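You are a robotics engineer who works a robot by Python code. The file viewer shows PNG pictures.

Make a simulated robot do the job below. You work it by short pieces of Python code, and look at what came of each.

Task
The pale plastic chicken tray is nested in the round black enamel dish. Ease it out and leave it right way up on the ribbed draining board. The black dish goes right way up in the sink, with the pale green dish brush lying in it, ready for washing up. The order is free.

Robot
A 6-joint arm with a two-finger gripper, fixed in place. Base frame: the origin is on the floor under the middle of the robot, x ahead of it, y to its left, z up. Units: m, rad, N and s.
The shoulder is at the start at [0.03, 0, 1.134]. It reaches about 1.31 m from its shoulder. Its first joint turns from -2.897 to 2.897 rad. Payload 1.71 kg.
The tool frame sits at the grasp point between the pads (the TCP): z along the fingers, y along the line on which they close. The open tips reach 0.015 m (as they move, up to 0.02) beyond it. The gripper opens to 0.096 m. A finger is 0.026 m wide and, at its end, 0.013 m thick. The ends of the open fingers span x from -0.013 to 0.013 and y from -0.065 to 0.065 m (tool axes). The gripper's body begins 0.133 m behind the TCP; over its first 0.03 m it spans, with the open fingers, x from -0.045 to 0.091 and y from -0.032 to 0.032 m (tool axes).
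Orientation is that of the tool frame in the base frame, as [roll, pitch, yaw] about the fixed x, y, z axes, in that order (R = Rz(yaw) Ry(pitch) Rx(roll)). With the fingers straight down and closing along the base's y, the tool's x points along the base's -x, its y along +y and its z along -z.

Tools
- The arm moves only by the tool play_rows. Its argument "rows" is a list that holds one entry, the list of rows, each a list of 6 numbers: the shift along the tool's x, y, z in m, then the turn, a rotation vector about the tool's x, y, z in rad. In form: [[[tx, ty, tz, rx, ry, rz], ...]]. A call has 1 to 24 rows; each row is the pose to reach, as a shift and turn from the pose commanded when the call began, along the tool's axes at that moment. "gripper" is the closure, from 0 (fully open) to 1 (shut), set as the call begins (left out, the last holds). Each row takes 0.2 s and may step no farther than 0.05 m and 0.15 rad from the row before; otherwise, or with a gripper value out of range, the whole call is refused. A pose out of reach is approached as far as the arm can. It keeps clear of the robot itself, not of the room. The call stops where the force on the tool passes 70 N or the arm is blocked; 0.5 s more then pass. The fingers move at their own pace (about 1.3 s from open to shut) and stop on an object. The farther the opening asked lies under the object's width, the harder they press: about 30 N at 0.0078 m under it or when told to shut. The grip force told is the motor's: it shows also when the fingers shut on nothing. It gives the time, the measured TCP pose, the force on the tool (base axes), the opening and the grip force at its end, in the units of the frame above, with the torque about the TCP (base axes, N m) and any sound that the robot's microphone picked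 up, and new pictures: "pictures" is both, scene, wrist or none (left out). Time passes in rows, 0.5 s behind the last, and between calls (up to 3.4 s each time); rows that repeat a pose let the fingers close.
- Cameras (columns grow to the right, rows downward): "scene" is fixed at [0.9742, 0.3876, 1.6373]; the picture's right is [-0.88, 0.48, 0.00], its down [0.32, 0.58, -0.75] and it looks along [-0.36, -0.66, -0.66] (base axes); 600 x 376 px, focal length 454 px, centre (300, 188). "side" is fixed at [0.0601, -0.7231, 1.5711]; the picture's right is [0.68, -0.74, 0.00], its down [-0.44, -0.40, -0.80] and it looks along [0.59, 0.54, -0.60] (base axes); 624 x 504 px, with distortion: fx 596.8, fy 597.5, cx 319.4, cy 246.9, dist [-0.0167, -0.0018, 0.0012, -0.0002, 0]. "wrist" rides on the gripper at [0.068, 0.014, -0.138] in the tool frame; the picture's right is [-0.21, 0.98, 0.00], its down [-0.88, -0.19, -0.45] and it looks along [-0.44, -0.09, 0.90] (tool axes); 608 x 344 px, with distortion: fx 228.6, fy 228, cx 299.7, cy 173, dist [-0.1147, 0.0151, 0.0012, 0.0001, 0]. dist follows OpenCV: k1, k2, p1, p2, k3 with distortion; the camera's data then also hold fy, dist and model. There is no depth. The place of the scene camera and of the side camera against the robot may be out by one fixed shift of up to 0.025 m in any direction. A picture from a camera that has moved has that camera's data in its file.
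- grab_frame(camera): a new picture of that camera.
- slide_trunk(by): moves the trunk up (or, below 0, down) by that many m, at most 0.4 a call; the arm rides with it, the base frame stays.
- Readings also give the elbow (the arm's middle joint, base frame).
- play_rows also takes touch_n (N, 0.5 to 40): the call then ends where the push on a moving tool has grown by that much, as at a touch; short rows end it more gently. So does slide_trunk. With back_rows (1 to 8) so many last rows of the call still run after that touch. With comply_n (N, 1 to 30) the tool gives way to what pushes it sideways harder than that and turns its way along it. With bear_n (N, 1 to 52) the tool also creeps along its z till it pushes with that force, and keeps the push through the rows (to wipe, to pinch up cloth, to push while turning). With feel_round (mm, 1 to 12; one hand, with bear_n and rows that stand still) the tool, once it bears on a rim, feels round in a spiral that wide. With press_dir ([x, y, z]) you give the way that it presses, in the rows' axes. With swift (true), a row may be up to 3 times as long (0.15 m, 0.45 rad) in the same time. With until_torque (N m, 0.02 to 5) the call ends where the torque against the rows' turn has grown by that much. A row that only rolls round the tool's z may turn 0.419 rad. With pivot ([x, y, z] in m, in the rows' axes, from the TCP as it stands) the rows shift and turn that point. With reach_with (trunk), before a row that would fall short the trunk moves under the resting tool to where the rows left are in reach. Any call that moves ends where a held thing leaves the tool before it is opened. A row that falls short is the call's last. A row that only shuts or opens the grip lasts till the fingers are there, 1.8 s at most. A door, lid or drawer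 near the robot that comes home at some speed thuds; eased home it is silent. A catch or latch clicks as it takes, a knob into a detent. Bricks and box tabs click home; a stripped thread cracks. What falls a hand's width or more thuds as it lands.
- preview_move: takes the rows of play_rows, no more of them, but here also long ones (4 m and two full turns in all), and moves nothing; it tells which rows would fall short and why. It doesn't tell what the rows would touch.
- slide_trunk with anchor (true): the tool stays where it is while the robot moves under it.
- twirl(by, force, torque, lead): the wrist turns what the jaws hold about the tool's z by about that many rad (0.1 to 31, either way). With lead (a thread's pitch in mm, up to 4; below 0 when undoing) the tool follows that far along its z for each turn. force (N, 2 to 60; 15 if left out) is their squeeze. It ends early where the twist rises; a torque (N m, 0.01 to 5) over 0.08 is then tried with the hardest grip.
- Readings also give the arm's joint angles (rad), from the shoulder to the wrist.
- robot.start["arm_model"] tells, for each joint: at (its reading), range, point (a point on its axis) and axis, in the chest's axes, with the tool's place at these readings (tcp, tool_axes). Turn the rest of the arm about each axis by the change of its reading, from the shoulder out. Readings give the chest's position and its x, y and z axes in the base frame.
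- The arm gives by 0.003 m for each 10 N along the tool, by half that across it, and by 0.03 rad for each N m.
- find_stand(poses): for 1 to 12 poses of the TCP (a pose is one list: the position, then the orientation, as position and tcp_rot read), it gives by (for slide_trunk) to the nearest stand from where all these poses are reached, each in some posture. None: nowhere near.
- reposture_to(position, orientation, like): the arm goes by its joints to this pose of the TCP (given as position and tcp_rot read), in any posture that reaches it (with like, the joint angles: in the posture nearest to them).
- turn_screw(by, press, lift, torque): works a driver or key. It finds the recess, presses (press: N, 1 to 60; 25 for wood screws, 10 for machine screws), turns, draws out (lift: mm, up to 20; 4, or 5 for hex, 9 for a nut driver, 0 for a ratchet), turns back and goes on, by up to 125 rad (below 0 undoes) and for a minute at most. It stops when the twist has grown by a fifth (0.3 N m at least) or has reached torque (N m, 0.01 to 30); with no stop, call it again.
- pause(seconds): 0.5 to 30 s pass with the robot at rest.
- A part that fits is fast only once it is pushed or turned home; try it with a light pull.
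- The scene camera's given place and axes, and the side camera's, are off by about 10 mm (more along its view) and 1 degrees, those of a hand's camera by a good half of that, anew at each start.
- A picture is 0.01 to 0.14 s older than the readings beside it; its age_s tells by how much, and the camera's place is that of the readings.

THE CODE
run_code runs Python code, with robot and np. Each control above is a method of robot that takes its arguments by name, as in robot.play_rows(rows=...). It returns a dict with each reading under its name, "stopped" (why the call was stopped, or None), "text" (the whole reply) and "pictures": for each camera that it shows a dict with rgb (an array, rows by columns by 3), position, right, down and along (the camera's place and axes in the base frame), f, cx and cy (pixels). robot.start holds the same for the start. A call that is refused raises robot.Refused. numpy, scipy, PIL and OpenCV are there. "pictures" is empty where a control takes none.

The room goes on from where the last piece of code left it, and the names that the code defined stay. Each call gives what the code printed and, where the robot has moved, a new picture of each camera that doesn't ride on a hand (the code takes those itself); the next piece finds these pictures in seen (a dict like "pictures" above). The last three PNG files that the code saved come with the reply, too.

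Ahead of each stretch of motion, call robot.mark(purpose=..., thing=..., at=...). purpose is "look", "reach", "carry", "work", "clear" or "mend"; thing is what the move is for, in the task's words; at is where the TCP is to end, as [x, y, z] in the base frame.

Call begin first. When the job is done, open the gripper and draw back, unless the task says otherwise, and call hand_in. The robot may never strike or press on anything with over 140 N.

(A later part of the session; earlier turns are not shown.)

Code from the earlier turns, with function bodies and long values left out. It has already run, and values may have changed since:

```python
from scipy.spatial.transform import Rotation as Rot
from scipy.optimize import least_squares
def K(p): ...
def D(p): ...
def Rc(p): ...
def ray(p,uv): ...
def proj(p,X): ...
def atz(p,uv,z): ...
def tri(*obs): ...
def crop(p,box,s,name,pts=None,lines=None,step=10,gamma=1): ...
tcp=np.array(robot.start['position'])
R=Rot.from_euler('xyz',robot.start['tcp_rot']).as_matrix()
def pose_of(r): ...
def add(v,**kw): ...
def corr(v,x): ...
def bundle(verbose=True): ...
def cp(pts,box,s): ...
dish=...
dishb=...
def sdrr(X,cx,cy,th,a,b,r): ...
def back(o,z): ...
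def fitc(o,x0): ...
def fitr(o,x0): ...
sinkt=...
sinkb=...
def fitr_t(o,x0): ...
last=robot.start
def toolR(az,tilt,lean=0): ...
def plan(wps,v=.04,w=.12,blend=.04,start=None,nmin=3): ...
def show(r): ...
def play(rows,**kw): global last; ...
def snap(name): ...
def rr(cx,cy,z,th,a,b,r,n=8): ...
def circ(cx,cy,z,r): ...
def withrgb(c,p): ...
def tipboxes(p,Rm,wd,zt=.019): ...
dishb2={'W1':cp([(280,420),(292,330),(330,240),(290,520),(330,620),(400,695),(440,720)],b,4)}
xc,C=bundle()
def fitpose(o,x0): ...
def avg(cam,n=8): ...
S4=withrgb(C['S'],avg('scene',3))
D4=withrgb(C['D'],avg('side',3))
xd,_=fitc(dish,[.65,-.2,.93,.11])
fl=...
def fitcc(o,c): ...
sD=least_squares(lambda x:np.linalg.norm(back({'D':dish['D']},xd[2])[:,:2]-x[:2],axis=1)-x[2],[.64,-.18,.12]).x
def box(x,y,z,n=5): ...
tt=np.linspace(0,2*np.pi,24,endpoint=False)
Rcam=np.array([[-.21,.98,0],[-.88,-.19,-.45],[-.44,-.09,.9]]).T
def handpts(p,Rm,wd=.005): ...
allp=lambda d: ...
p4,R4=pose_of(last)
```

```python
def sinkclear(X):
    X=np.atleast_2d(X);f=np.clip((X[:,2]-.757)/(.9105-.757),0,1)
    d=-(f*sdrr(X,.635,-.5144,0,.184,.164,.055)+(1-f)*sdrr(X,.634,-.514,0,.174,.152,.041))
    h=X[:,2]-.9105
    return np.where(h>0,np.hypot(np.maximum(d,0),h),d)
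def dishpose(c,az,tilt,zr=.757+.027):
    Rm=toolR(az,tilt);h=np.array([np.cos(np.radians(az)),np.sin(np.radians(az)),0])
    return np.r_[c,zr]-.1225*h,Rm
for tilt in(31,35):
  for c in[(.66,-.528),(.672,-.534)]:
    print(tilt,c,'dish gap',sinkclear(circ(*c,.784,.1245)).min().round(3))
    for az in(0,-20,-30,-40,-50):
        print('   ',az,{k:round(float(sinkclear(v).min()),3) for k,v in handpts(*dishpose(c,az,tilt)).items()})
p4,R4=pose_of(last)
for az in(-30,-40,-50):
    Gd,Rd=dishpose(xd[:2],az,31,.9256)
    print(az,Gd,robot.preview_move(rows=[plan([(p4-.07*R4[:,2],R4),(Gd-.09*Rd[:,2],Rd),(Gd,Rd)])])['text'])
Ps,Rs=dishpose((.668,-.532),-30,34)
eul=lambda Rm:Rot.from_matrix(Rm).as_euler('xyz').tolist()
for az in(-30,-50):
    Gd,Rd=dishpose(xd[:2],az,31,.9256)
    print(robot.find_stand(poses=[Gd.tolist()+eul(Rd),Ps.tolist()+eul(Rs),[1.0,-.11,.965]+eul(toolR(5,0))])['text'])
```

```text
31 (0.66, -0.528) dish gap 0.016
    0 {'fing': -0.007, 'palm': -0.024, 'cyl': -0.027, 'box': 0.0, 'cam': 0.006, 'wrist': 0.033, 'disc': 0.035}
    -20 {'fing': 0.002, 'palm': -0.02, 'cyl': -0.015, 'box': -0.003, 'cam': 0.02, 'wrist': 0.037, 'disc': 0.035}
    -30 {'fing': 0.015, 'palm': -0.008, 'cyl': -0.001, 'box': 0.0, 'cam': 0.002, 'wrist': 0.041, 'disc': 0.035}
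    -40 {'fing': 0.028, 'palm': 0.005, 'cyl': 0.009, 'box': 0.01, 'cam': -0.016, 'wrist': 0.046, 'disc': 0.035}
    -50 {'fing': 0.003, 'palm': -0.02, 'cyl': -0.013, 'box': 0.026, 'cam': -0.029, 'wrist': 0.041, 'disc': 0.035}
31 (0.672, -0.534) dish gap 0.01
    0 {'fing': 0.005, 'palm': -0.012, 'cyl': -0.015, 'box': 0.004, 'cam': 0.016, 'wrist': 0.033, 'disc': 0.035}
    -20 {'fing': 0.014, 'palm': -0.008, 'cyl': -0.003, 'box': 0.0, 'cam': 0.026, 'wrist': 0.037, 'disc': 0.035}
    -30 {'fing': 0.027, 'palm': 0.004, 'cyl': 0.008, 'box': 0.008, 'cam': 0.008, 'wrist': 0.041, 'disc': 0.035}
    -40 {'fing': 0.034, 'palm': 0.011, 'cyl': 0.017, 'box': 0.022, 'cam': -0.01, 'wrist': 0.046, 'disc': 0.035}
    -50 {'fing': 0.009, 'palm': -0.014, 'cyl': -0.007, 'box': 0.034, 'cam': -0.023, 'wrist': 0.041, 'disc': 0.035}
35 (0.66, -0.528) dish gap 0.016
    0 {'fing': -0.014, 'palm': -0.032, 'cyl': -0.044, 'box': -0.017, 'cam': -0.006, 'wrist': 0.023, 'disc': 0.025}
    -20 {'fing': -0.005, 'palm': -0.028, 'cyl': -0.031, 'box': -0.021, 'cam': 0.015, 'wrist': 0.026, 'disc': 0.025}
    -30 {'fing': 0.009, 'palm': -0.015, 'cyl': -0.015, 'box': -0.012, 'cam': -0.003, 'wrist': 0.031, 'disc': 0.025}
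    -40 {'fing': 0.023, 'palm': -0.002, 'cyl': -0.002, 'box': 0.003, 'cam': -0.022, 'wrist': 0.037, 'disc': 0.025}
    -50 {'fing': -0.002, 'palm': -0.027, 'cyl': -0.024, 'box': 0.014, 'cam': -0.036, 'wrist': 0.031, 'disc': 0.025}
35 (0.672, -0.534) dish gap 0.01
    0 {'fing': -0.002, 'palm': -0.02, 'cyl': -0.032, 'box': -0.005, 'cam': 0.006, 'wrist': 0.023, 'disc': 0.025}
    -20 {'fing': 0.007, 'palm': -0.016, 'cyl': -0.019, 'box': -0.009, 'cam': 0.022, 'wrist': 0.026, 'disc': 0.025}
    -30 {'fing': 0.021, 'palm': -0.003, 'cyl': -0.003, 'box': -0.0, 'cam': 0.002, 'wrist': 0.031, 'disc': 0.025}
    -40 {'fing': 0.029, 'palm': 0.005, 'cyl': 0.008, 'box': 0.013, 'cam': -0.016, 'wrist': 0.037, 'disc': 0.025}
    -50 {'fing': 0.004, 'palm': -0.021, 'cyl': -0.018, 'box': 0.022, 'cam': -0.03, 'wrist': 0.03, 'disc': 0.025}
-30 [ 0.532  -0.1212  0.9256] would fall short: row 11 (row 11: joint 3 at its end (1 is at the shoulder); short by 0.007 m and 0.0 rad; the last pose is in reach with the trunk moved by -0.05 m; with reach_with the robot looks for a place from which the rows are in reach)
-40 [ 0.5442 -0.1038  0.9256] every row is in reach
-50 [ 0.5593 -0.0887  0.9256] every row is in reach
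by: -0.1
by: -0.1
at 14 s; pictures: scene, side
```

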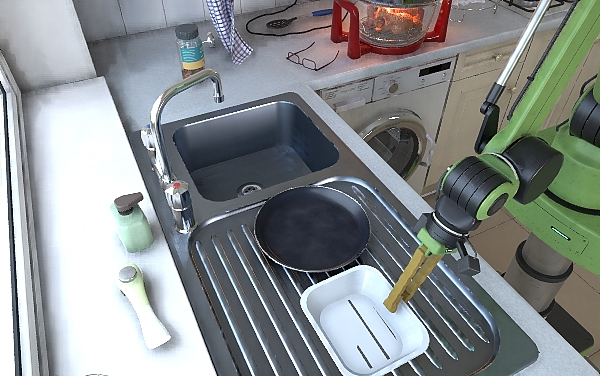

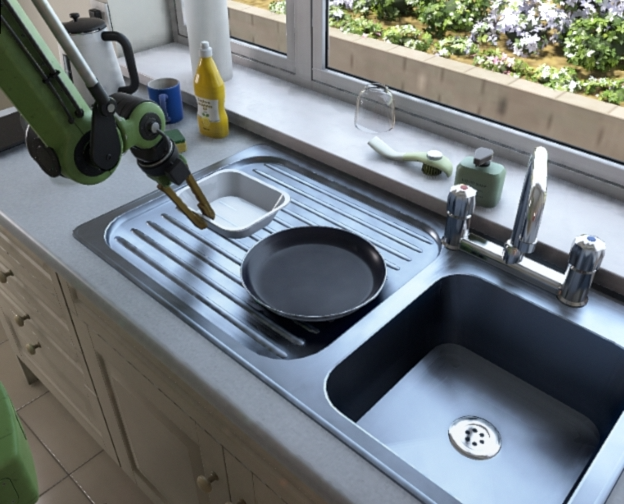

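```python
from scipy.optimize import minimize
def minclear(c,az,tilt):
    d={k:float(sinkclear(v).min()) for k,v in handpts(*dishpose(c,az,tilt)).items()}
    d['dish']=float(sinkclear(circ(*c,.784,.1245)).min());return d
for tilt in(27,30,33,36):
    for c0,a0 in[((.67,-.534),-31),((.67,-.495),40)]:
        s=minimize(lambda x:-min(minclear(x[:2],x[2]*1000,tilt).values()),[*c0,a0/1000],method='Nelder-Mead',options=dict(initial_simplex=np.array([*c0,a0/1000])+np.r_[np.zeros((1,3)),np.eye(3)*.005]))
        print(tilt,s.x,{k:round(v,3) for k,v in minclear(s.x[:2],s.x[2]*1000,tilt).items()})
for c,az in[((.67,-.534),-31),((.67,-.495),44)]:
    Ps,Rs=dishpose(c,az,31)
    print(robot.preview_move(rows=[plan([(Ps+[0,0,.2],Rs),(Ps,Rs)],v=.08,w=.3)])['text'])
print(robot.preview_move(rows=[plan([([1.0,-.11,1.1],toolR(5,0)),([1.0,-.11,.965],toolR(5,0))],v=.08,w=.3)])['text'])
```

```text
27 [ 0.6732 -0.5315 -0.0291] {'fing': 0.034, 'palm': 0.012, 'cyl': 0.019, 'box': 0.017, 'cam': 0.012, 'wrist': 0.05, 'disc': 0.043, 'dish': 0.012}
27 [ 0.6699 -0.5001  0.0365] {'fing': 0.043, 'palm': 0.021, 'cyl': 0.028, 'box': 0.016, 'cam': 0.016, 'wrist': 0.042, 'disc': 0.043, 'dish': 0.016}
30 [ 0.6759 -0.5343 -0.0294] {'fing': 0.032, 'palm': 0.009, 'cyl': 0.014, 'box': 0.013, 'cam': 0.009, 'wrist': 0.043, 'disc': 0.037, 'dish': 0.009}
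30 [ 0.6737 -0.4966  0.0373] {'fing': 0.041, 'palm': 0.018, 'cyl': 0.024, 'box': 0.012, 'cam': 0.012, 'wrist': 0.035, 'disc': 0.037, 'dish': 0.012}
33 [ 0.6749 -0.538  -0.0317] {'fing': 0.03, 'palm': 0.006, 'cyl': 0.008, 'box': 0.009, 'cam': 0.005, 'wrist': 0.037, 'disc': 0.03, 'dish': 0.006}
33 [ 0.6772 -0.493   0.0384] {'fing': 0.038, 'palm': 0.014, 'cyl': 0.018, 'box': 0.008, 'cam': 0.008, 'wrist': 0.027, 'disc': 0.03, 'dish': 0.008}
36 [ 0.6822 -0.5405 -0.0291] {'fing': 0.028, 'palm': 0.004, 'cyl': 0.003, 'box': 0.007, 'cam': 0.003, 'wrist': 0.028, 'disc': 0.022, 'dish': 0.003}
36 [ 0.6716 -0.488   0.0358] {'fing': 0.03, 'palm': 0.005, 'cyl': 0.006, 'box': 0.013, 'cam': 0.0, 'wrist': 0.019, 'disc': 0.022, 'dish': 0.004}
would fall short: row 12 (row 12: joint 3 at its end (1 is at the shoulder); short by 0.007 m and 0.0 rad; the last pose is in reach with the trunk moved by -0.05 m; with reach_with the robot looks for a place from which the rows are in reach)
every row is in reach
every row is in reach
at 14 s; pictures: scene, side
```

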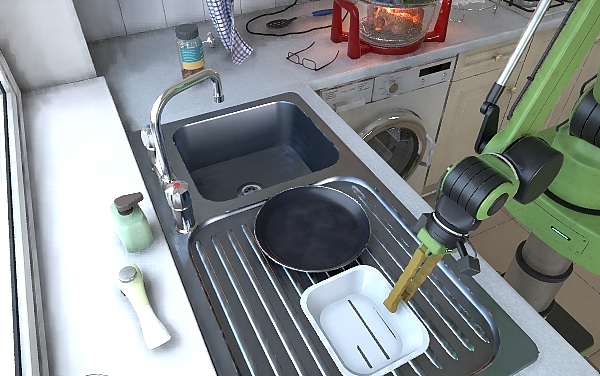

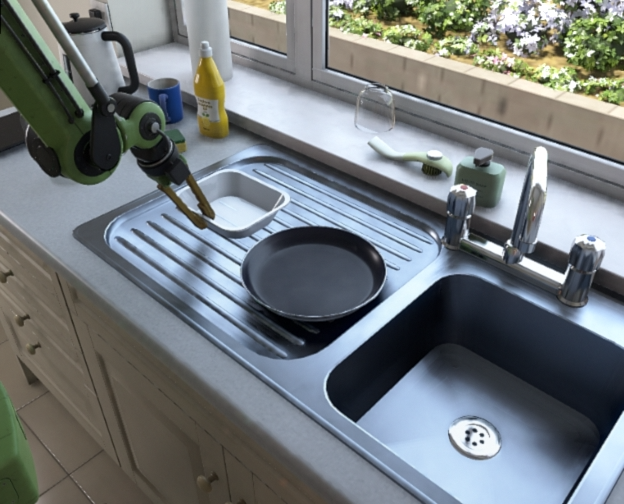

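```python
p4,R4=pose_of(last)
Gd,Rd=dishpose(xd[:2],35,32,.9256)
rows=plan([(p4-.085*R4[:,2],R4),(Gd-.10*Rd[:,2],Rd),(Gd-.05*Rd[:,2],Rd)],v=.035,blend=.04)
print(robot.preview_move(rows=[plan([(p4-.085*R4[:,2],R4),(Gd-.10*Rd[:,2],Rd),(Gd,Rd)])])['text'])
robot.mark(purpose='clear',thing='pale plastic chicken tray',at=(p4-.085*R4[:,2]).tolist())
r=play([[0]*6],gripper=.75)
robot.mark(purpose='reach',thing='round black enamel dish',at=Gd.tolist())
r=play(rows)
w=snap('W5');crop(w,(0,0,608,344),2,'a.png',step=20,gamma=.7,lines=[(proj(w,circ(*xd)),'lime')],pts=proj(w,[Gd]))
```

```text
every row is in reach
time: 15.1
position: [0.5967, 0.062, 0.9428]
tcp_rot: [2.703, -0.003, 1.592]
wrist_force: [1.2, -0.1, 0.7]
mean force: [0.18, 0.13, 0.39]
ft_torque: [-0.01, 0.03, 0.03]
grip_width: 0.0239
finger_force: 0.1
joint angles: [-0.133, 0.344, 0.0, 2.751, -0.051, 1.119, 1.695]
elbow: [0.1971, 0.0207, 1.6053]
joints allow a turn about the tool's z of: [1.222, -4.712]
trunk travel left (down, up): [-0.301, 0.089]
chest position: [0.0182, 0.0008, 1.1328]
chest axes: [[0.9999, 0.0, -0.0157], [0.0, 1.0, 0.0], [0.0157, 0.0, 0.9999]]
axes y [0.9052 0.0179 0.4247] z [ 0.4245  0.0117 -0.9053]
time: 18.8
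position: [0.5142, -0.2673, 0.9685]
tcp_rot: [2.591, 0.002, 2.183]
wrist_force: [0.0, -0.3, -0.3]
ft_torque: [0.02, 0.03, 0.02]
grip_width: 0.0239
finger_force: 0.1
joint angles: [0.764, 0.377, 0.0, 2.662, 0.555, 1.459, 0.159]
elbow: [0.162, -0.1261, 1.5995]
joints allow a turn about the tool's z of: [2.793, -3.142]
trunk travel left (down, up): [-0.301, 0.089]
chest position: [0.018, 0.0008, 1.1329]
chest axes: [[0.9999, 0.0001, -0.0156], [-0.0001, 1.0, 0.0], [0.0156, 0.0, 0.9999]]
axes y [0.6968 0.4906 0.5232] z [ 0.4292  0.2993 -0.8522]
at 19 s; pictures: scene, side, a.png
```

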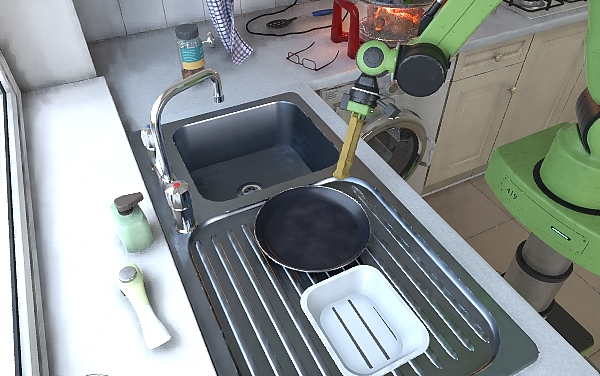

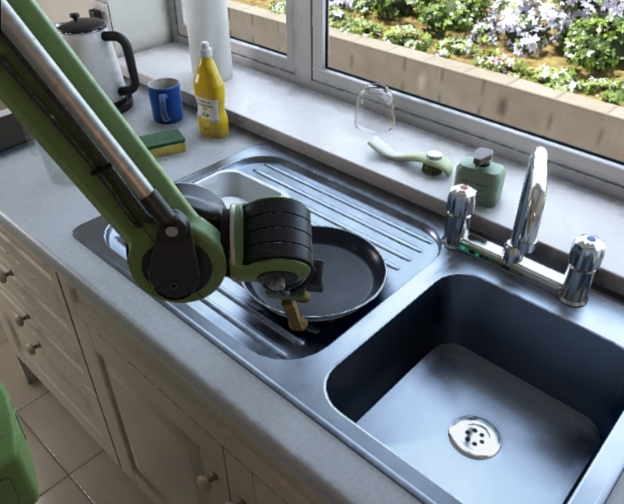

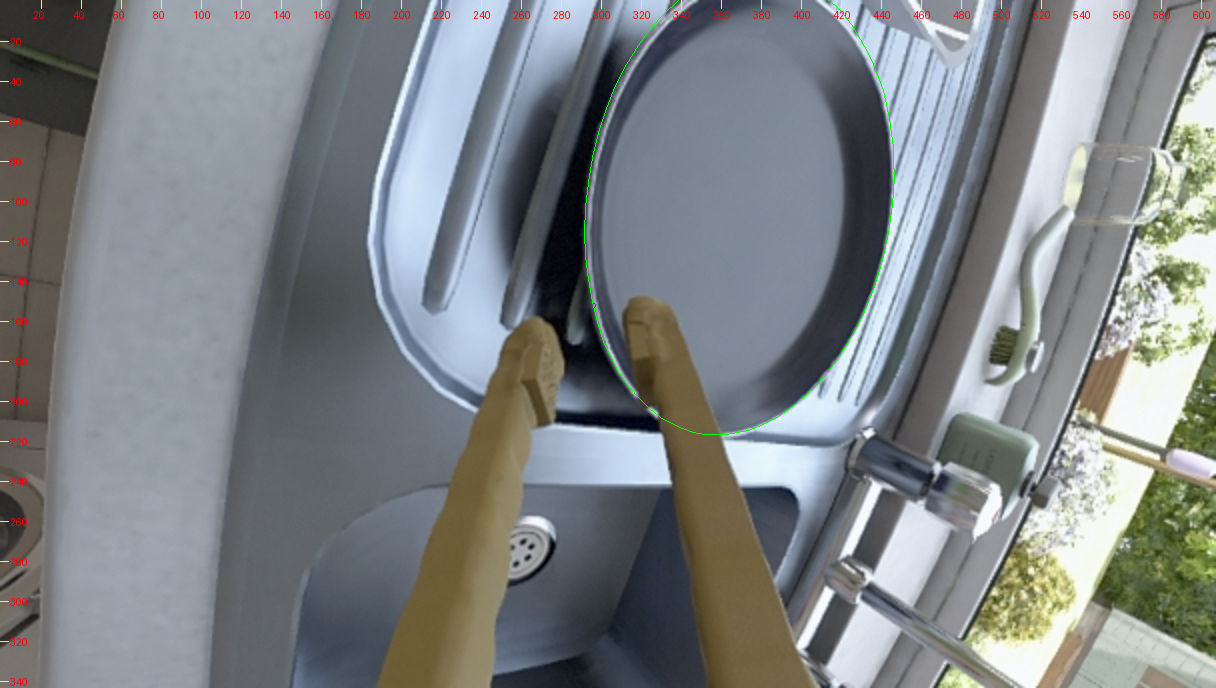

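```python
crop(C['W5'],(200,0,460,230),5,'a.png',gamma=.6)
crop(C['W5'],(460,55,608,280),5,'b.png',gamma=.8)
crop(C['W5'],(130,220,450,344),4,'c.png',gamma=.6)
```

```text
at 19 s; pictures: a.png, b.png, c.png
```

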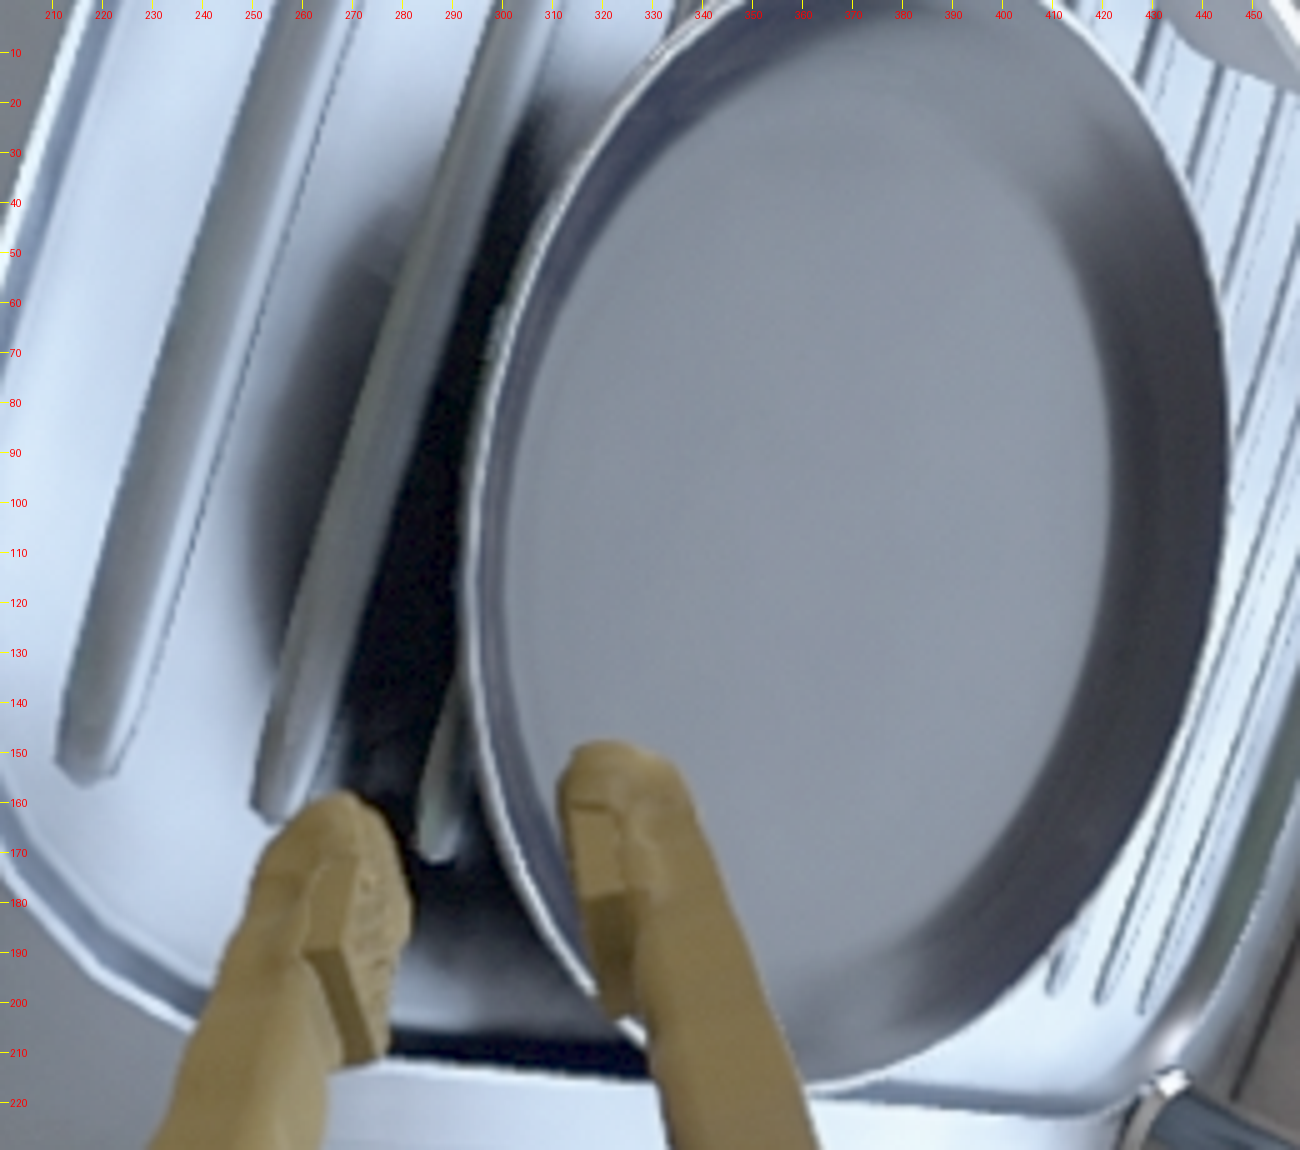

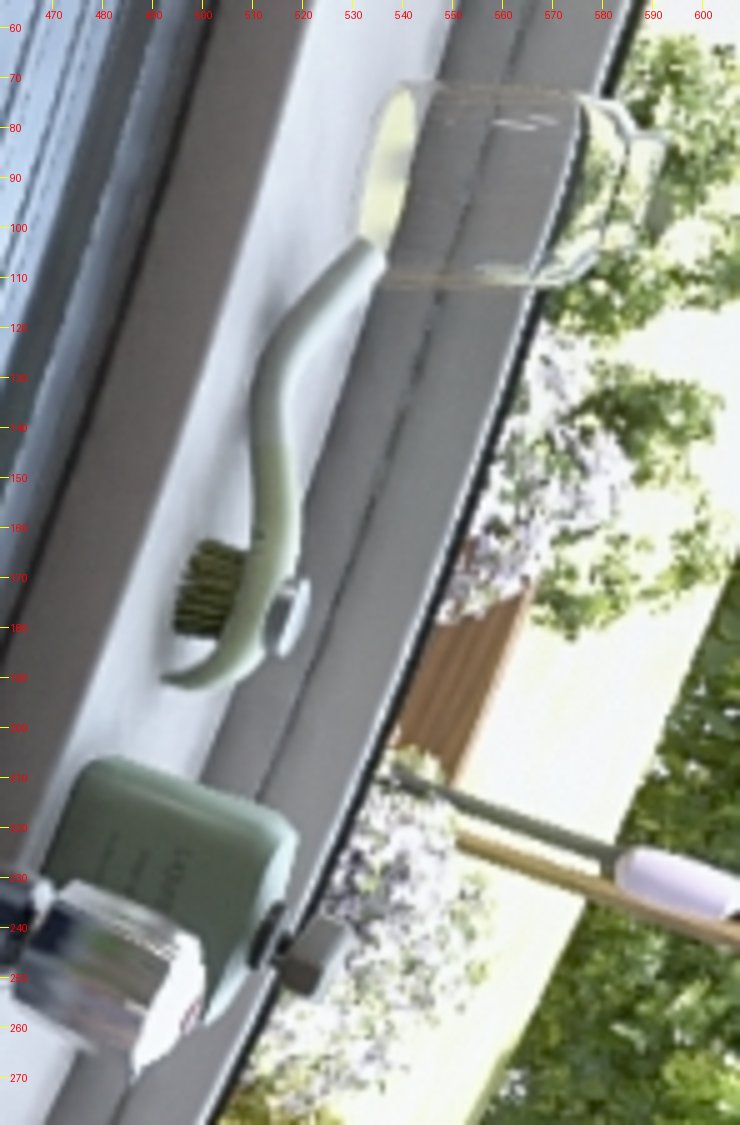

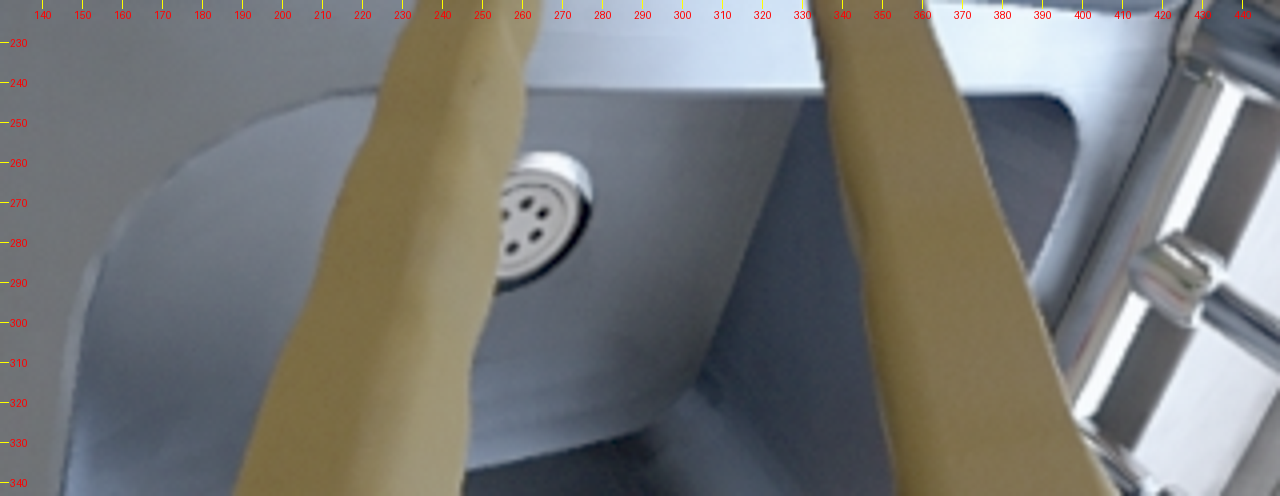

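```python
add('W5',drain=(259.2,275.7),red=(497.7,258),n0=(216,156.5),n1=(253.7,164.3),n2=(286.5,172),n9=(410,198.5),n10=(419.3,200.3),n11=(428,202),button=(518.3,177.7),tail=(534.3,104.5))
add('W4',f0=(33,33.5),f1=(100,19.5),f2=(160,8),tail=(564,141))
xc,C=bundle()
dish['W5']=cp([(650,58),(560,195),(495,370),(470,560),(478,730),(520,880),(590,985),(830,1087),(950,1045),(1080,915),(1180,720),(1230,470),(1200,220),(1130,75)],(200,0),5)
xd,_=fitc(dish,[.65,-.2,.93,.11]);print(xd,_)
fl['W5']=cp([(1112,480),(1095,330),(1095,660),(1040,800),(970,885)],(200,0),5)
print(fitcc(fl,xd[:2]))
sinkt['W5']=cp([(65,470),(80,340),(105,255),(170,175),(250,122),(340,92),(560,92),(800,95),(1000,95),(1070,112),(1078,160),(1040,260)],(130,220),4)
sinkb['W5']=cp([(800,110),(750,245),(700,375),(650,425),(480,465)],(130,220),4)
xs,_=fitr(sinkt,[.65,-.52,.90,0,.19,.17,.05]);print(xs,_);xb,_=fitr(sinkb,[.65,-.52,.75,0,.18,.16,.04]);print(xb,_)
for v in sinkt: 
    X=back({v:sinkt[v]},xs[2]);print(v,np.c_[X[:,:2],sdrr(X,xs[0],xs[1],*xs[3:])].round(4).tolist())
X=back({'W5':dish['W5']},xd[2]);print(np.linalg.norm(X[:,:2]-xd[:2],axis=1))
```

```text
cams [[-0.0017 -0.0004  0.0012  0.0237  0.0034  0.0278]
 [-0.0071  0.0004 -0.0198  0.0018 -0.0067 -0.0085]
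 [ 0.0012  0.004   0.0047 -0.0078 -0.001   0.0071]]
ribs [ 0.4807  0.0353 -0.2746  0.1821  0.8968 -0.0002]
button [ 1.0128 -0.1711  0.9919]
drain [ 0.6548 -0.5169  0.7483]
red [ 0.8797 -0.3139  1.0298]
tail [ 0.9967 -0.0239  0.9806]
rms 0.4844568935603166 [('W1', 'n0', [3.3, 0.6]), ('W4', 'f2', [-0.1, -1.6])]
fixed [ 0.722   0.6759 -0.5782 -0.1635 -1.1771  0.2709 -1.1738  0.4879  0.6901
  0.2812  1.1289 -0.6916]
[ 0.6395 -0.183   0.925   0.1229] 0.0011732443569726946
(array([0.9029, 0.1003]), np.float64(0.0032733153260256723))
[ 0.6361 -0.5159  0.91   -0.0038  0.1866  0.167   0.0564] 0.001881465803277934
[ 0.6346 -0.5155  0.7575 -0.0065  0.1737  0.1521  0.0405] 0.0021735326355118954
S [[0.76, -0.6776, -0.0058], [0.6404, -0.6827, -0.0003], [0.5135, -0.6851, 0.0027], [0.46, -0.6592, -0.0001], [0.4497, -0.5764, -0.0004], [0.4494, -0.4388, 0.0004], [0.4558, -0.3801, -0.0001], [0.4992, -0.3522, -0.0032], [0.6123, -0.349, -0.0001], [0.7664, -0.3478, 0.0016], [0.8079, -0.3668, 0.0003], [0.8238, -0.4061, 0.0007], [0.8213, -0.5277, -0.0014], [0.8177, -0.6435, -0.002]]
D [[0.4705, -0.3614, -0.0001], [0.5026, -0.3492, -0.0006], [0.6224, -0.3479, 0.001], [0.7589, -0.35, -0.0006], [0.803, -0.3668, -0.0031], [0.8217, -0.4044, -0.0014], [0.8235, -0.499, 0.0008], [0.8169, -0.623, -0.0053], [0.6576, -0.683, 0.0], [0.5459, -0.684, 0.0015], [0.4461, -0.5549, 0.0033], [0.4489, -0.4384, 0.0009], [0.4508, -0.394, 0.0001]]
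W0 [[0.4498, -0.5995, -0.0006], [0.4497, -0.4851, -0.0001], [0.453, -0.3909, -0.0013], [0.4764, -0.3574, -0.0003], [0.5249, -0.349, -0.0005], [0.7442, -0.3512, -0.0018], [0.817, -0.3707, 0.005], [0.8257, -0.4713, 0.0029], [0.8222, -0.6407, 0.0015], [0.7734, -0.6834, 0.0005], [0.5639, -0.6844, 0.0018]]
W5 [[0.4511, -0.4497, -0.0013], [0.4505, -0.4113, -0.0006], [0.4528, -0.3888, -0.0005], [0.4628, -0.3689, 0.0001], [0.4767, -0.3558, 0.0009], [0.4944, -0.348, 0.0017], [0.5495, -0.347, 0.0016], [0.6332, -0.3479, 0.001], [0.7385, -0.3495, -0.0001], [0.7949, -0.3586, -0.0014], [0.8192, -0.3833, 0.0008], [0.8249, -0.4358, 0.0019]]
[0.1233 0.1224 0.1222 0.1219 0.1225 0.1229 0.1219 0.1228 0.1242 0.1219
 0.1204 0.122  0.1232 0.1237]
at 19 s; pictures: none, as the robot has not moved
```

```python
Gd,Rd=dishpose(xd[:2],35,32,.925)
Gd=Gd+.0045*Rd[:,1]+.001*Rd[:,2]
robot.mark(purpose='reach',thing='round black enamel dish',at=Gd.tolist())
r=play(plan([(Gd,Rd)],v=.006),touch_n=3);print(Gd)
p,Rm=pose_of(last)
if np.linalg.norm(p-Gd)<.005: r=play([[0]*6],gripper=1)
w=snap('W6');crop(w,(200,0,500,300),4,'a.png',step=20,gamma=.7,lines=[(proj(w,circ(*xd)),'lime')])
```

```text
time: 21.9
position: [0.5411, -0.2517, 0.9291]
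tcp_rot: [2.584, -0.004, 2.183]
wrist_force: [-0.8, 0.0, 0.5]
ft_torque: [0.02, -0.01, -0.01]
grip_width: 0.0239
finger_force: 0.0
joint angles: [0.705, 0.483, 0.0, 2.754, 0.555, 1.429, 0.211]
elbow: [0.2072, -0.1485, 1.575]
joints allow a turn about the tool's z of: [2.618, -3.142]
trunk travel left (down, up): [-0.301, 0.089]
chest position: [0.0181, 0.0008, 1.1328]
chest axes: [[0.9999, 0.0, -0.0156], [0.0, 1.0, 0.0], [0.0156, 0.0, 0.9999]]
stopped in row 11: the force on the tool changed by as much as was asked; the commanded pose now lies on the row's line, as far along as the tool got
axes y [0.6956 0.4859 0.5291] z [ 0.4311  0.3069 -0.8485]
[ 0.5427 -0.2507  0.9265]
time: 23.3
position: [0.5416, -0.2505, 0.9279]
tcp_rot: [2.58, -0.006, 2.176]
wrist_force: [0.2, 0.6, -0.7]
mean force: [0.24, -0.09, 0.06]
ft_torque: [0.16, 0.11, -0.13]
grip_width: 0.0037
finger_force: 27.5
joint angles: [0.707, 0.487, 0.0, 2.756, 0.559, 1.429, 0.218]
elbow: [0.2031, -0.151, 1.5749]
joints allow a turn about the tool's z of: [2.618, -3.142]
trunk travel left (down, up): [-0.301, 0.089]
chest position: [0.0182, 0.0007, 1.1328]
chest axes: [[0.9999, 0.0, -0.0157], [0.0, 1.0, 0.0], [0.0157, 0.0, 0.9999]]
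axes y [0.6979 0.4789 0.5325] z [ 0.4351  0.3072 -0.8464]
at 23 s; pictures: scene, side, a.png
```

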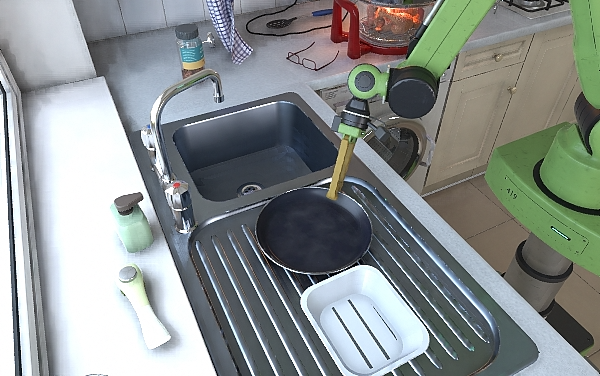

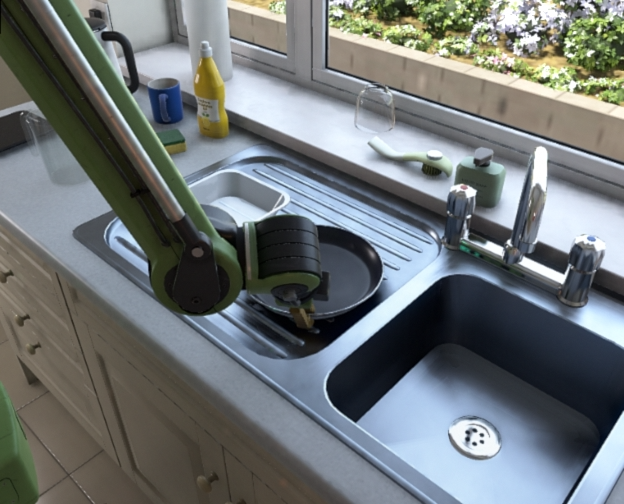

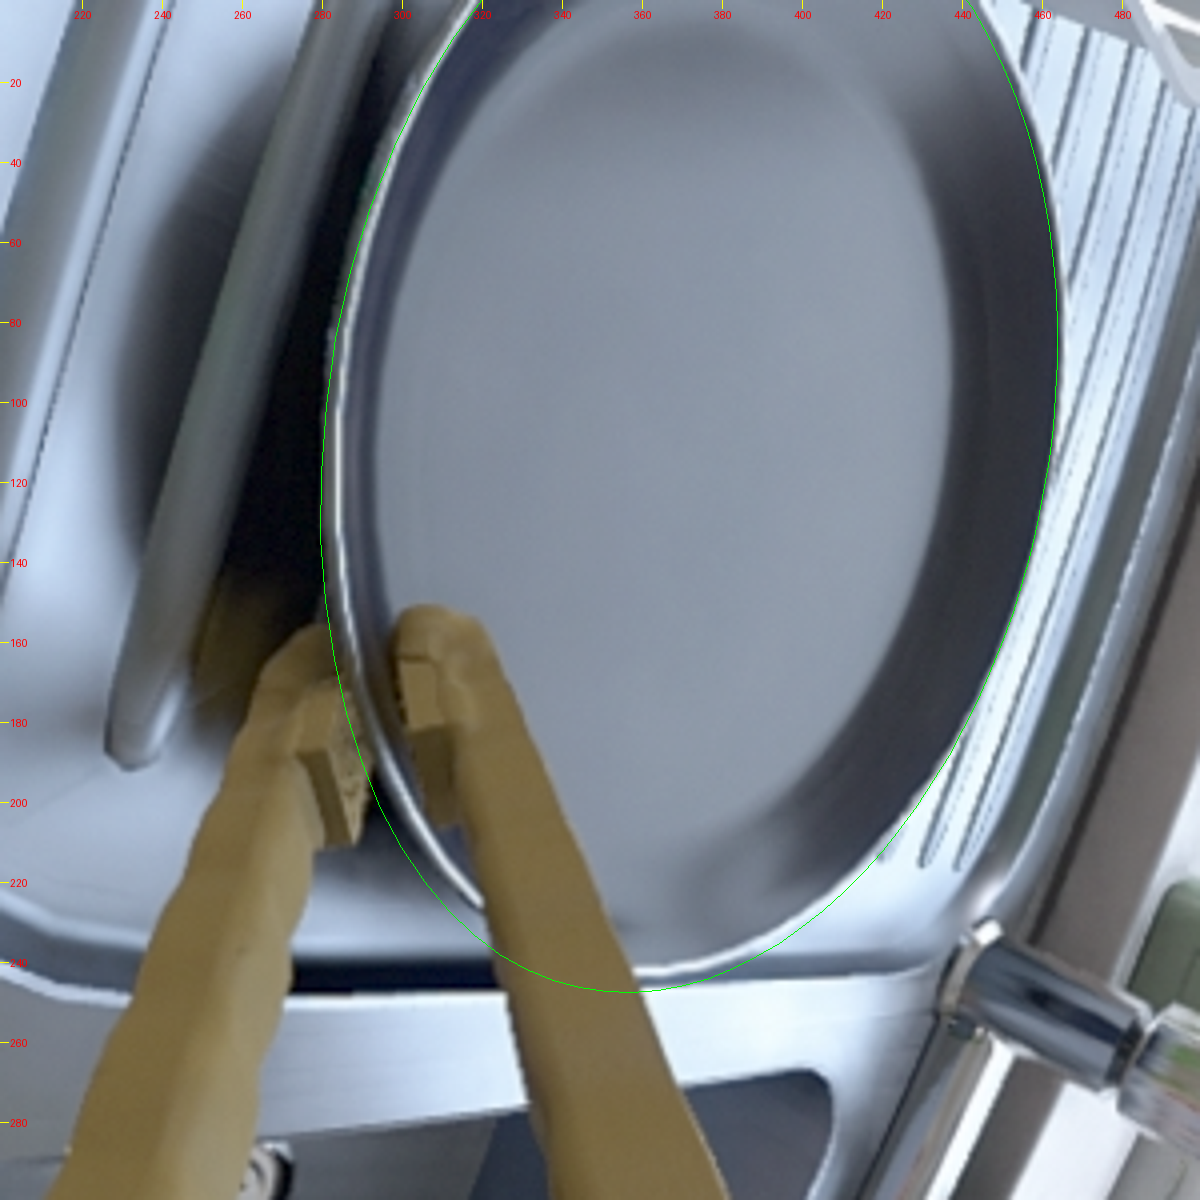

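```python
robot.mark(purpose='carry',thing='round black enamel dish',at=[.578,-.571,.785])
p6,R6=pose_of(last)
r=play(plan([(p6+[0,-.008,.055],R6)],v=.01))
w=snap('W7');crop(w,(200,0,500,300),4,'a.png',step=20,gamma=.7)
S7=withrgb(C['S'],avg('scene',1));D7=withrgb(C['D'],avg('side',1))
crop(S7,(240,150,385,285),7,'b.png',gamma=.6);crop(D7,(225,185,400,335),6,'c.png',gamma=.6)
```

```text
time: 25.4
position: [0.5419, -0.2603, 0.9827]
tcp_rot: [2.584, -0.001, 2.18]
wrist_force: [-0.4, -0.2, -3.1]
ft_torque: [-0.2, 0.25, 0.0]
grip_width: 0.0037
finger_force: 27.6
joint angles: [0.719, 0.363, 0.0, 2.611, 0.557, 1.435, 0.201]
elbow: [0.1635, -0.1169, 1.6008]
joints allow a turn about the tool's z of: [2.793, -3.142]
trunk travel left (down, up): [-0.301, 0.089]
chest position: [0.0184, 0.0006, 1.1328]
chest axes: [[0.9999, 0.0, -0.0159], [0.0, 1.0, 0.0002], [0.0159, -0.0002, 0.9999]]
axes y [0.6962 0.4851 0.5291] z [ 0.4335  0.3035 -0.8485]
at 25 s; pictures: scene, side, a.png, b.png, c.png
```

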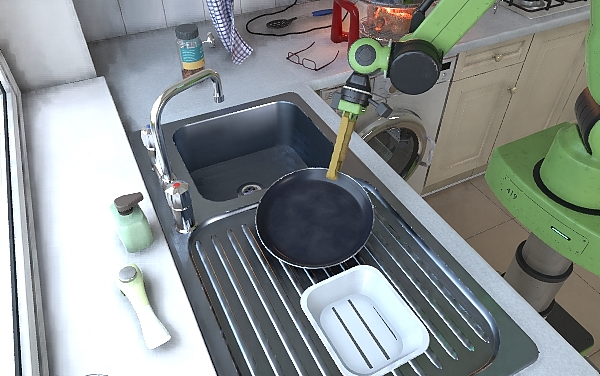

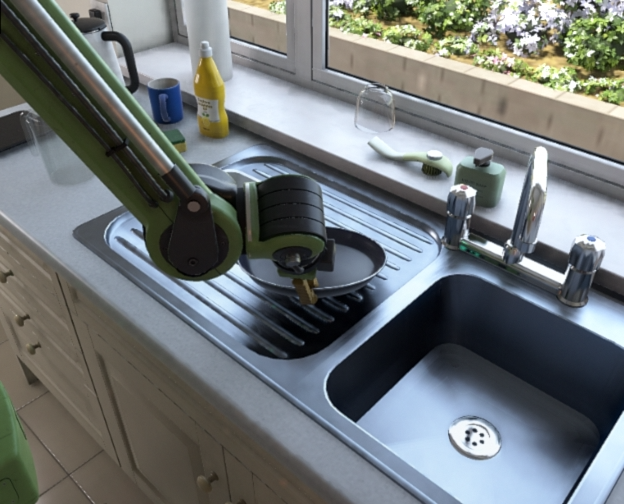

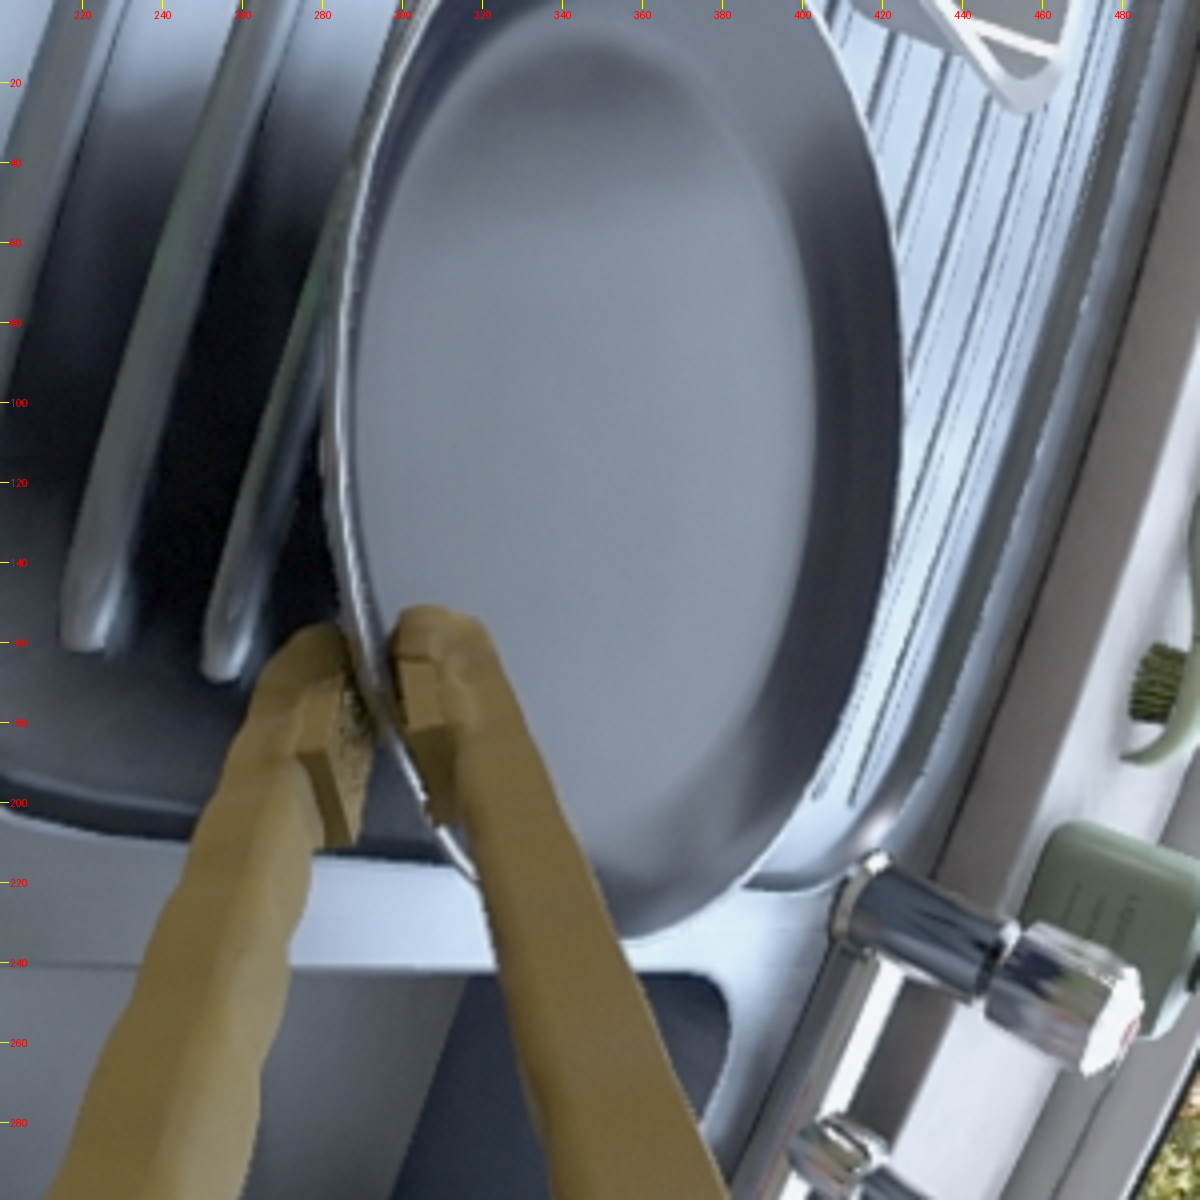

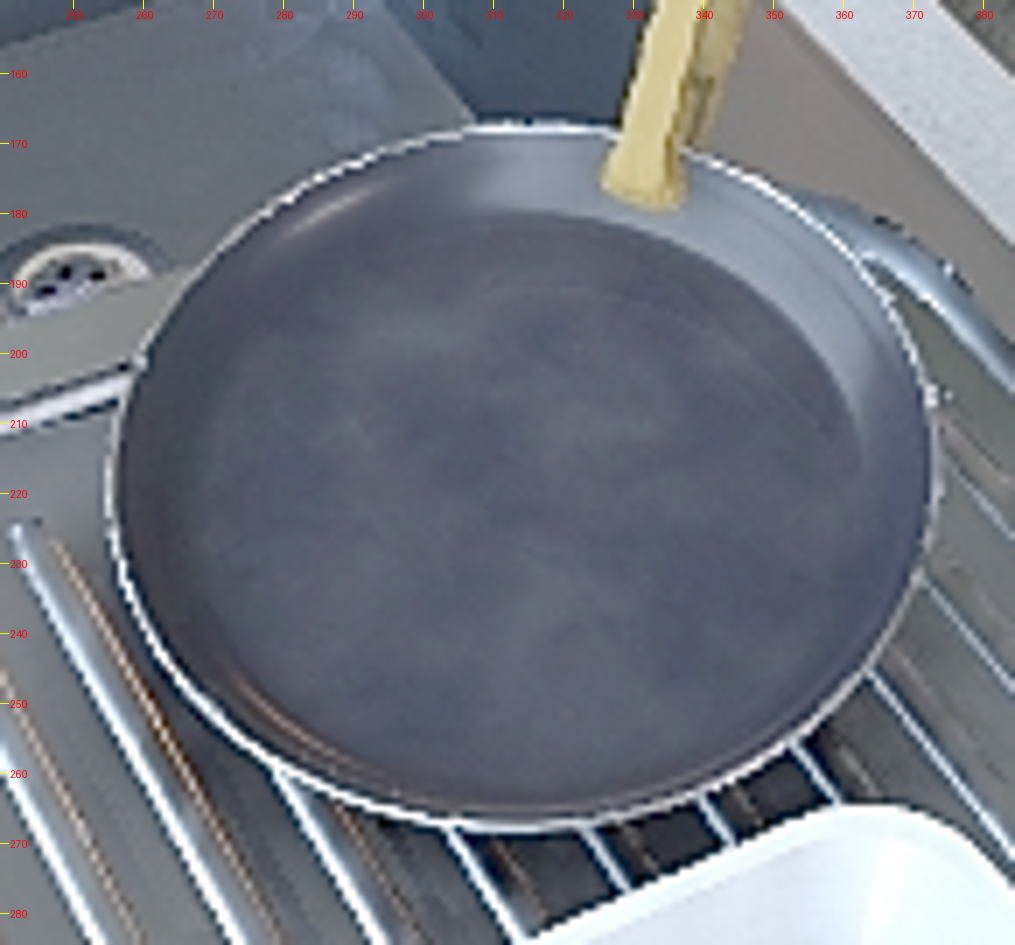

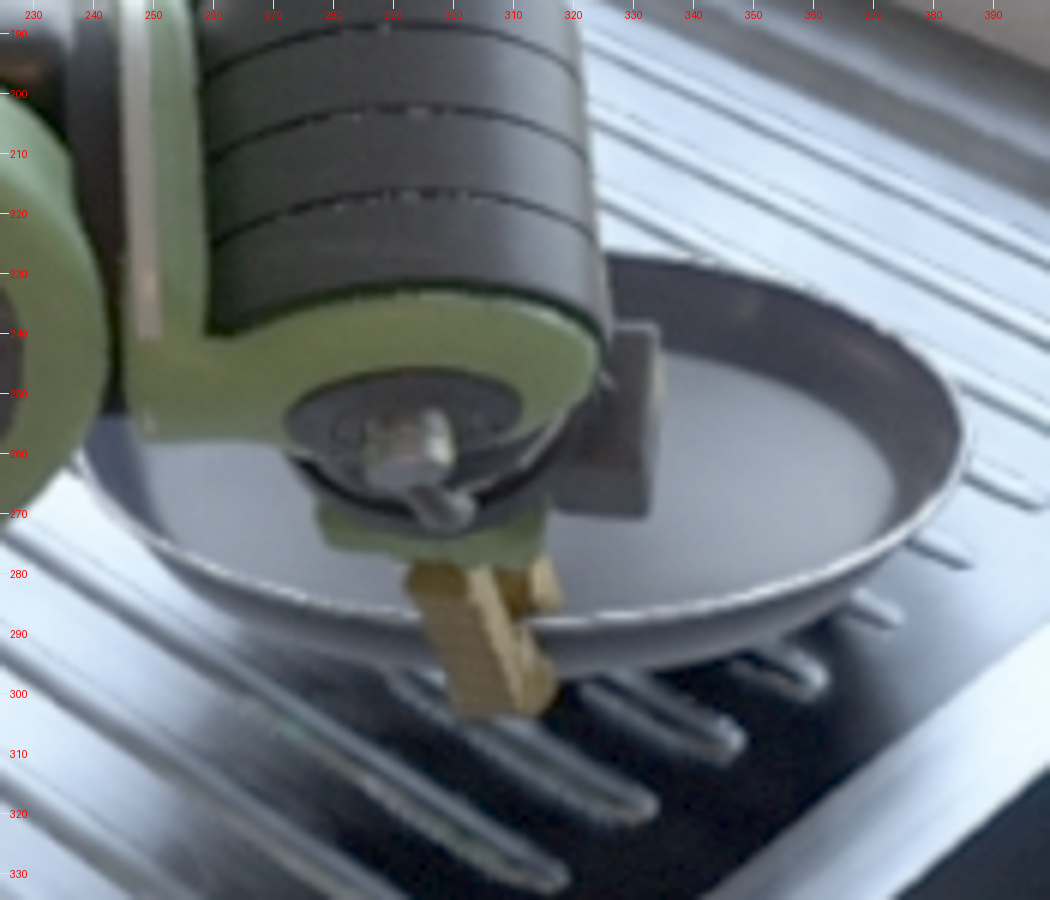

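```python
o7={'S':cp([(540,128),(400,148),(280,200),(180,295),(120,420),(112,520),(145,640),(230,738),(380,808),(530,828),(700,795),(830,710),(915,585),(936,460),(905,335),(830,232),(730,167)],(240,150),7),
'D':cp([(85,450),(130,525),(230,580),(350,610),(570,622),(700,608),(830,570),(920,515),(966,440),(930,365),(820,295),(700,260)],(225,185),6),
'W7':cp([(420,25),(372,150),(347,300),(343,450),(355,590),(410,770),(465,868),(680,928),(790,830),(870,650),(905,400),(885,190),(830,40)],(200,0),4)}
def fitdish(o,x0,rad=.1227):
    def res(x):
        Rm=Rot.from_rotvec([x[3],x[4],0]).as_matrix();c=x[:3];n=Rm[:,2];out=[]
        t=np.linspace(0,2*np.pi,720,endpoint=False);X=c+rad*(np.outer(np.cos(t),Rm[:,0])+np.outer(np.sin(t),Rm[:,1]))
        for v in o:
            U=proj(C[v],X)
            for uv in o[v]:
                i=np.argmin(((U-uv)**2).sum(1));tg=U[(i+1)%720]-U[i-1];tg/=np.linalg.norm(tg);d=uv-U[i];out.append(tg[0]*d[1]-tg[1]*d[0])
        return np.array(out)
    s=least_squares(res,x0,diff_step=None,x_scale=[.01,.01,.01,.1,.1]);x=s.x;Rm=Rot.from_rotvec([x[3],x[4],0]).as_matrix()
    print('c',x[:3],'n',Rm[:,2],'tilt',np.degrees(np.arccos(Rm[2,2])),'az',np.degrees(np.arctan2(Rm[1,2],Rm[0,2])),'rms px',s.fun.std());return x[:3],Rm
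def dishpts(c,Rm): return np.concatenate([circ(0,0,z,r) for r,z in[(.1245,0),(.117,-.012),(.110,-.021),(.099,-.026)]])@Rm.T+c
c7,Rm7=fitdish(o7,[.64,-.185,.955,-.1,.15]);print('lowest',dishpts(c7,Rm7)[:,2].min())
p7,R7=pose_of(last);cin=R7.T@(c7-p7);Rin=R7.T@Rm7;print('centre in tool',cin)
X=(circ(0,0,0,.1227)@Rin.T+cin);print('rim near tcp',X[np.argmin(np.linalg.norm(X,axis=1))])
fitdish({'W7':o7['W7']},[.64,-.185,.955,-.1,.15])
for i in range(4):
    r=robot.grab_frame(camera='wrist');print(r['text'][:200].replace('\n',' | '))
```

```text
c [ 0.6368 -0.1827  0.9544] n [0.159  0.1417 0.9771] tilt 12.293297387559038 az 41.70563503811521 rms px 0.5707332285084539
lowest 0.9079642762505226
centre in tool [0.0093 0.0888 0.0887]
rim near tcp [0.0015 0.001  0.0032]
c [ 0.6363 -0.1825  0.9551] n [0.1616 0.1437 0.9763] tilt 12.490933733098492 az 41.64592281976071 rms px 0.3571036470829411
taken
taken
taken
taken
at 25 s; pictures: none, as the robot has not moved
```

```python
def sinkclear(X):
    X=np.atleast_2d(X);f=np.clip((X[:,2]-.757)/(.91-.757),0,1)
    d=-(f*sdrr(X,.6363,-.516,0,.184,.1645,.055)+(1-f)*sdrr(X,.636,-.516,0,.174,.153,.041))
    h=X[:,2]-.91
    return np.where(h>0,np.hypot(np.maximum(d,0),h),d)
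def mc(xy,az,tilt):
    Rm=toolR(az,tilt);p=np.r_[xy,.787];a=np.radians(az+4.3);c=xy+.1245*np.array([np.cos(a),np.sin(a)])
    d={k:float(sinkclear(v).min()) for k,v in handpts(p,Rm).items()};d['box']+=.005;d['cam']+=.004
    d['dish']=float(sinkclear(circ(*c,.784,.1245)).min());return d,c
for tilt in(28,30,32,34):
    x0=np.array([.58,-.575,.038])
    s=minimize(lambda x:-min(mc(x[:2],x[2]*1000,tilt)[0].values()),x0,method='Nelder-Mead',options=dict(initial_simplex=x0+np.r_[np.zeros((1,3)),np.eye(3)*.005]))
    d,c=mc(s.x[:2],s.x[2]*1000,tilt);print(tilt,s.x,c,{k:round(v,3) for k,v in d.items()})
print('spout tip',tri((C['S'],(218.5,101)),(C['D'],(533,222))),tri((C['S'],(210,70)),(C['D'],(538,188))))
w=snap('W7b');print(np.abs(w['rgb'].astype(float)-C['W7']['rgb'])[80:120,415:435].mean(), w['rgb'][100,420:432,1],C['W7']['rgb'][100,420:432,1])
```

```text
28 [ 0.572  -0.5801  0.034 ] [ 0.6697 -0.503 ] {'fing': 0.04, 'palm': 0.018, 'cyl': 0.025, 'box': 0.018, 'cam': 0.02, 'wrist': 0.043, 'disc': 0.045, 'dish': 0.018}
30 [ 0.574  -0.5782  0.034 ] [ 0.6717 -0.501 ] {'fing': 0.039, 'palm': 0.016, 'cyl': 0.021, 'box': 0.016, 'cam': 0.018, 'wrist': 0.038, 'disc': 0.04, 'dish': 0.016}
32 [ 0.5759 -0.5763  0.034 ] [ 0.6736 -0.4991] {'fing': 0.037, 'palm': 0.014, 'cyl': 0.017, 'box': 0.014, 'cam': 0.015, 'wrist': 0.033, 'disc': 0.036, 'dish': 0.014}
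34 [ 0.5788 -0.5751  0.0345] [ 0.6758 -0.497 ] {'fing': 0.038, 'palm': 0.013, 'cyl': 0.015, 'box': 0.012, 'cam': 0.012, 'wrist': 0.028, 'disc': 0.031, 'dish': 0.012}
spout tip (array([ 0.7342, -0.4843,  1.0963]), [0.013, 0.013]) (array([ 0.7332, -0.4897,  1.1603]), [0.0001, 0.0001])
16.572916666666668 [ 29  30  31  32  29  88 210 235 212 237 241 241] [ 23  24  24  24  23  75 179 201 183 205 207 206]
at 25 s; pictures: none, as the robot has not moved
```

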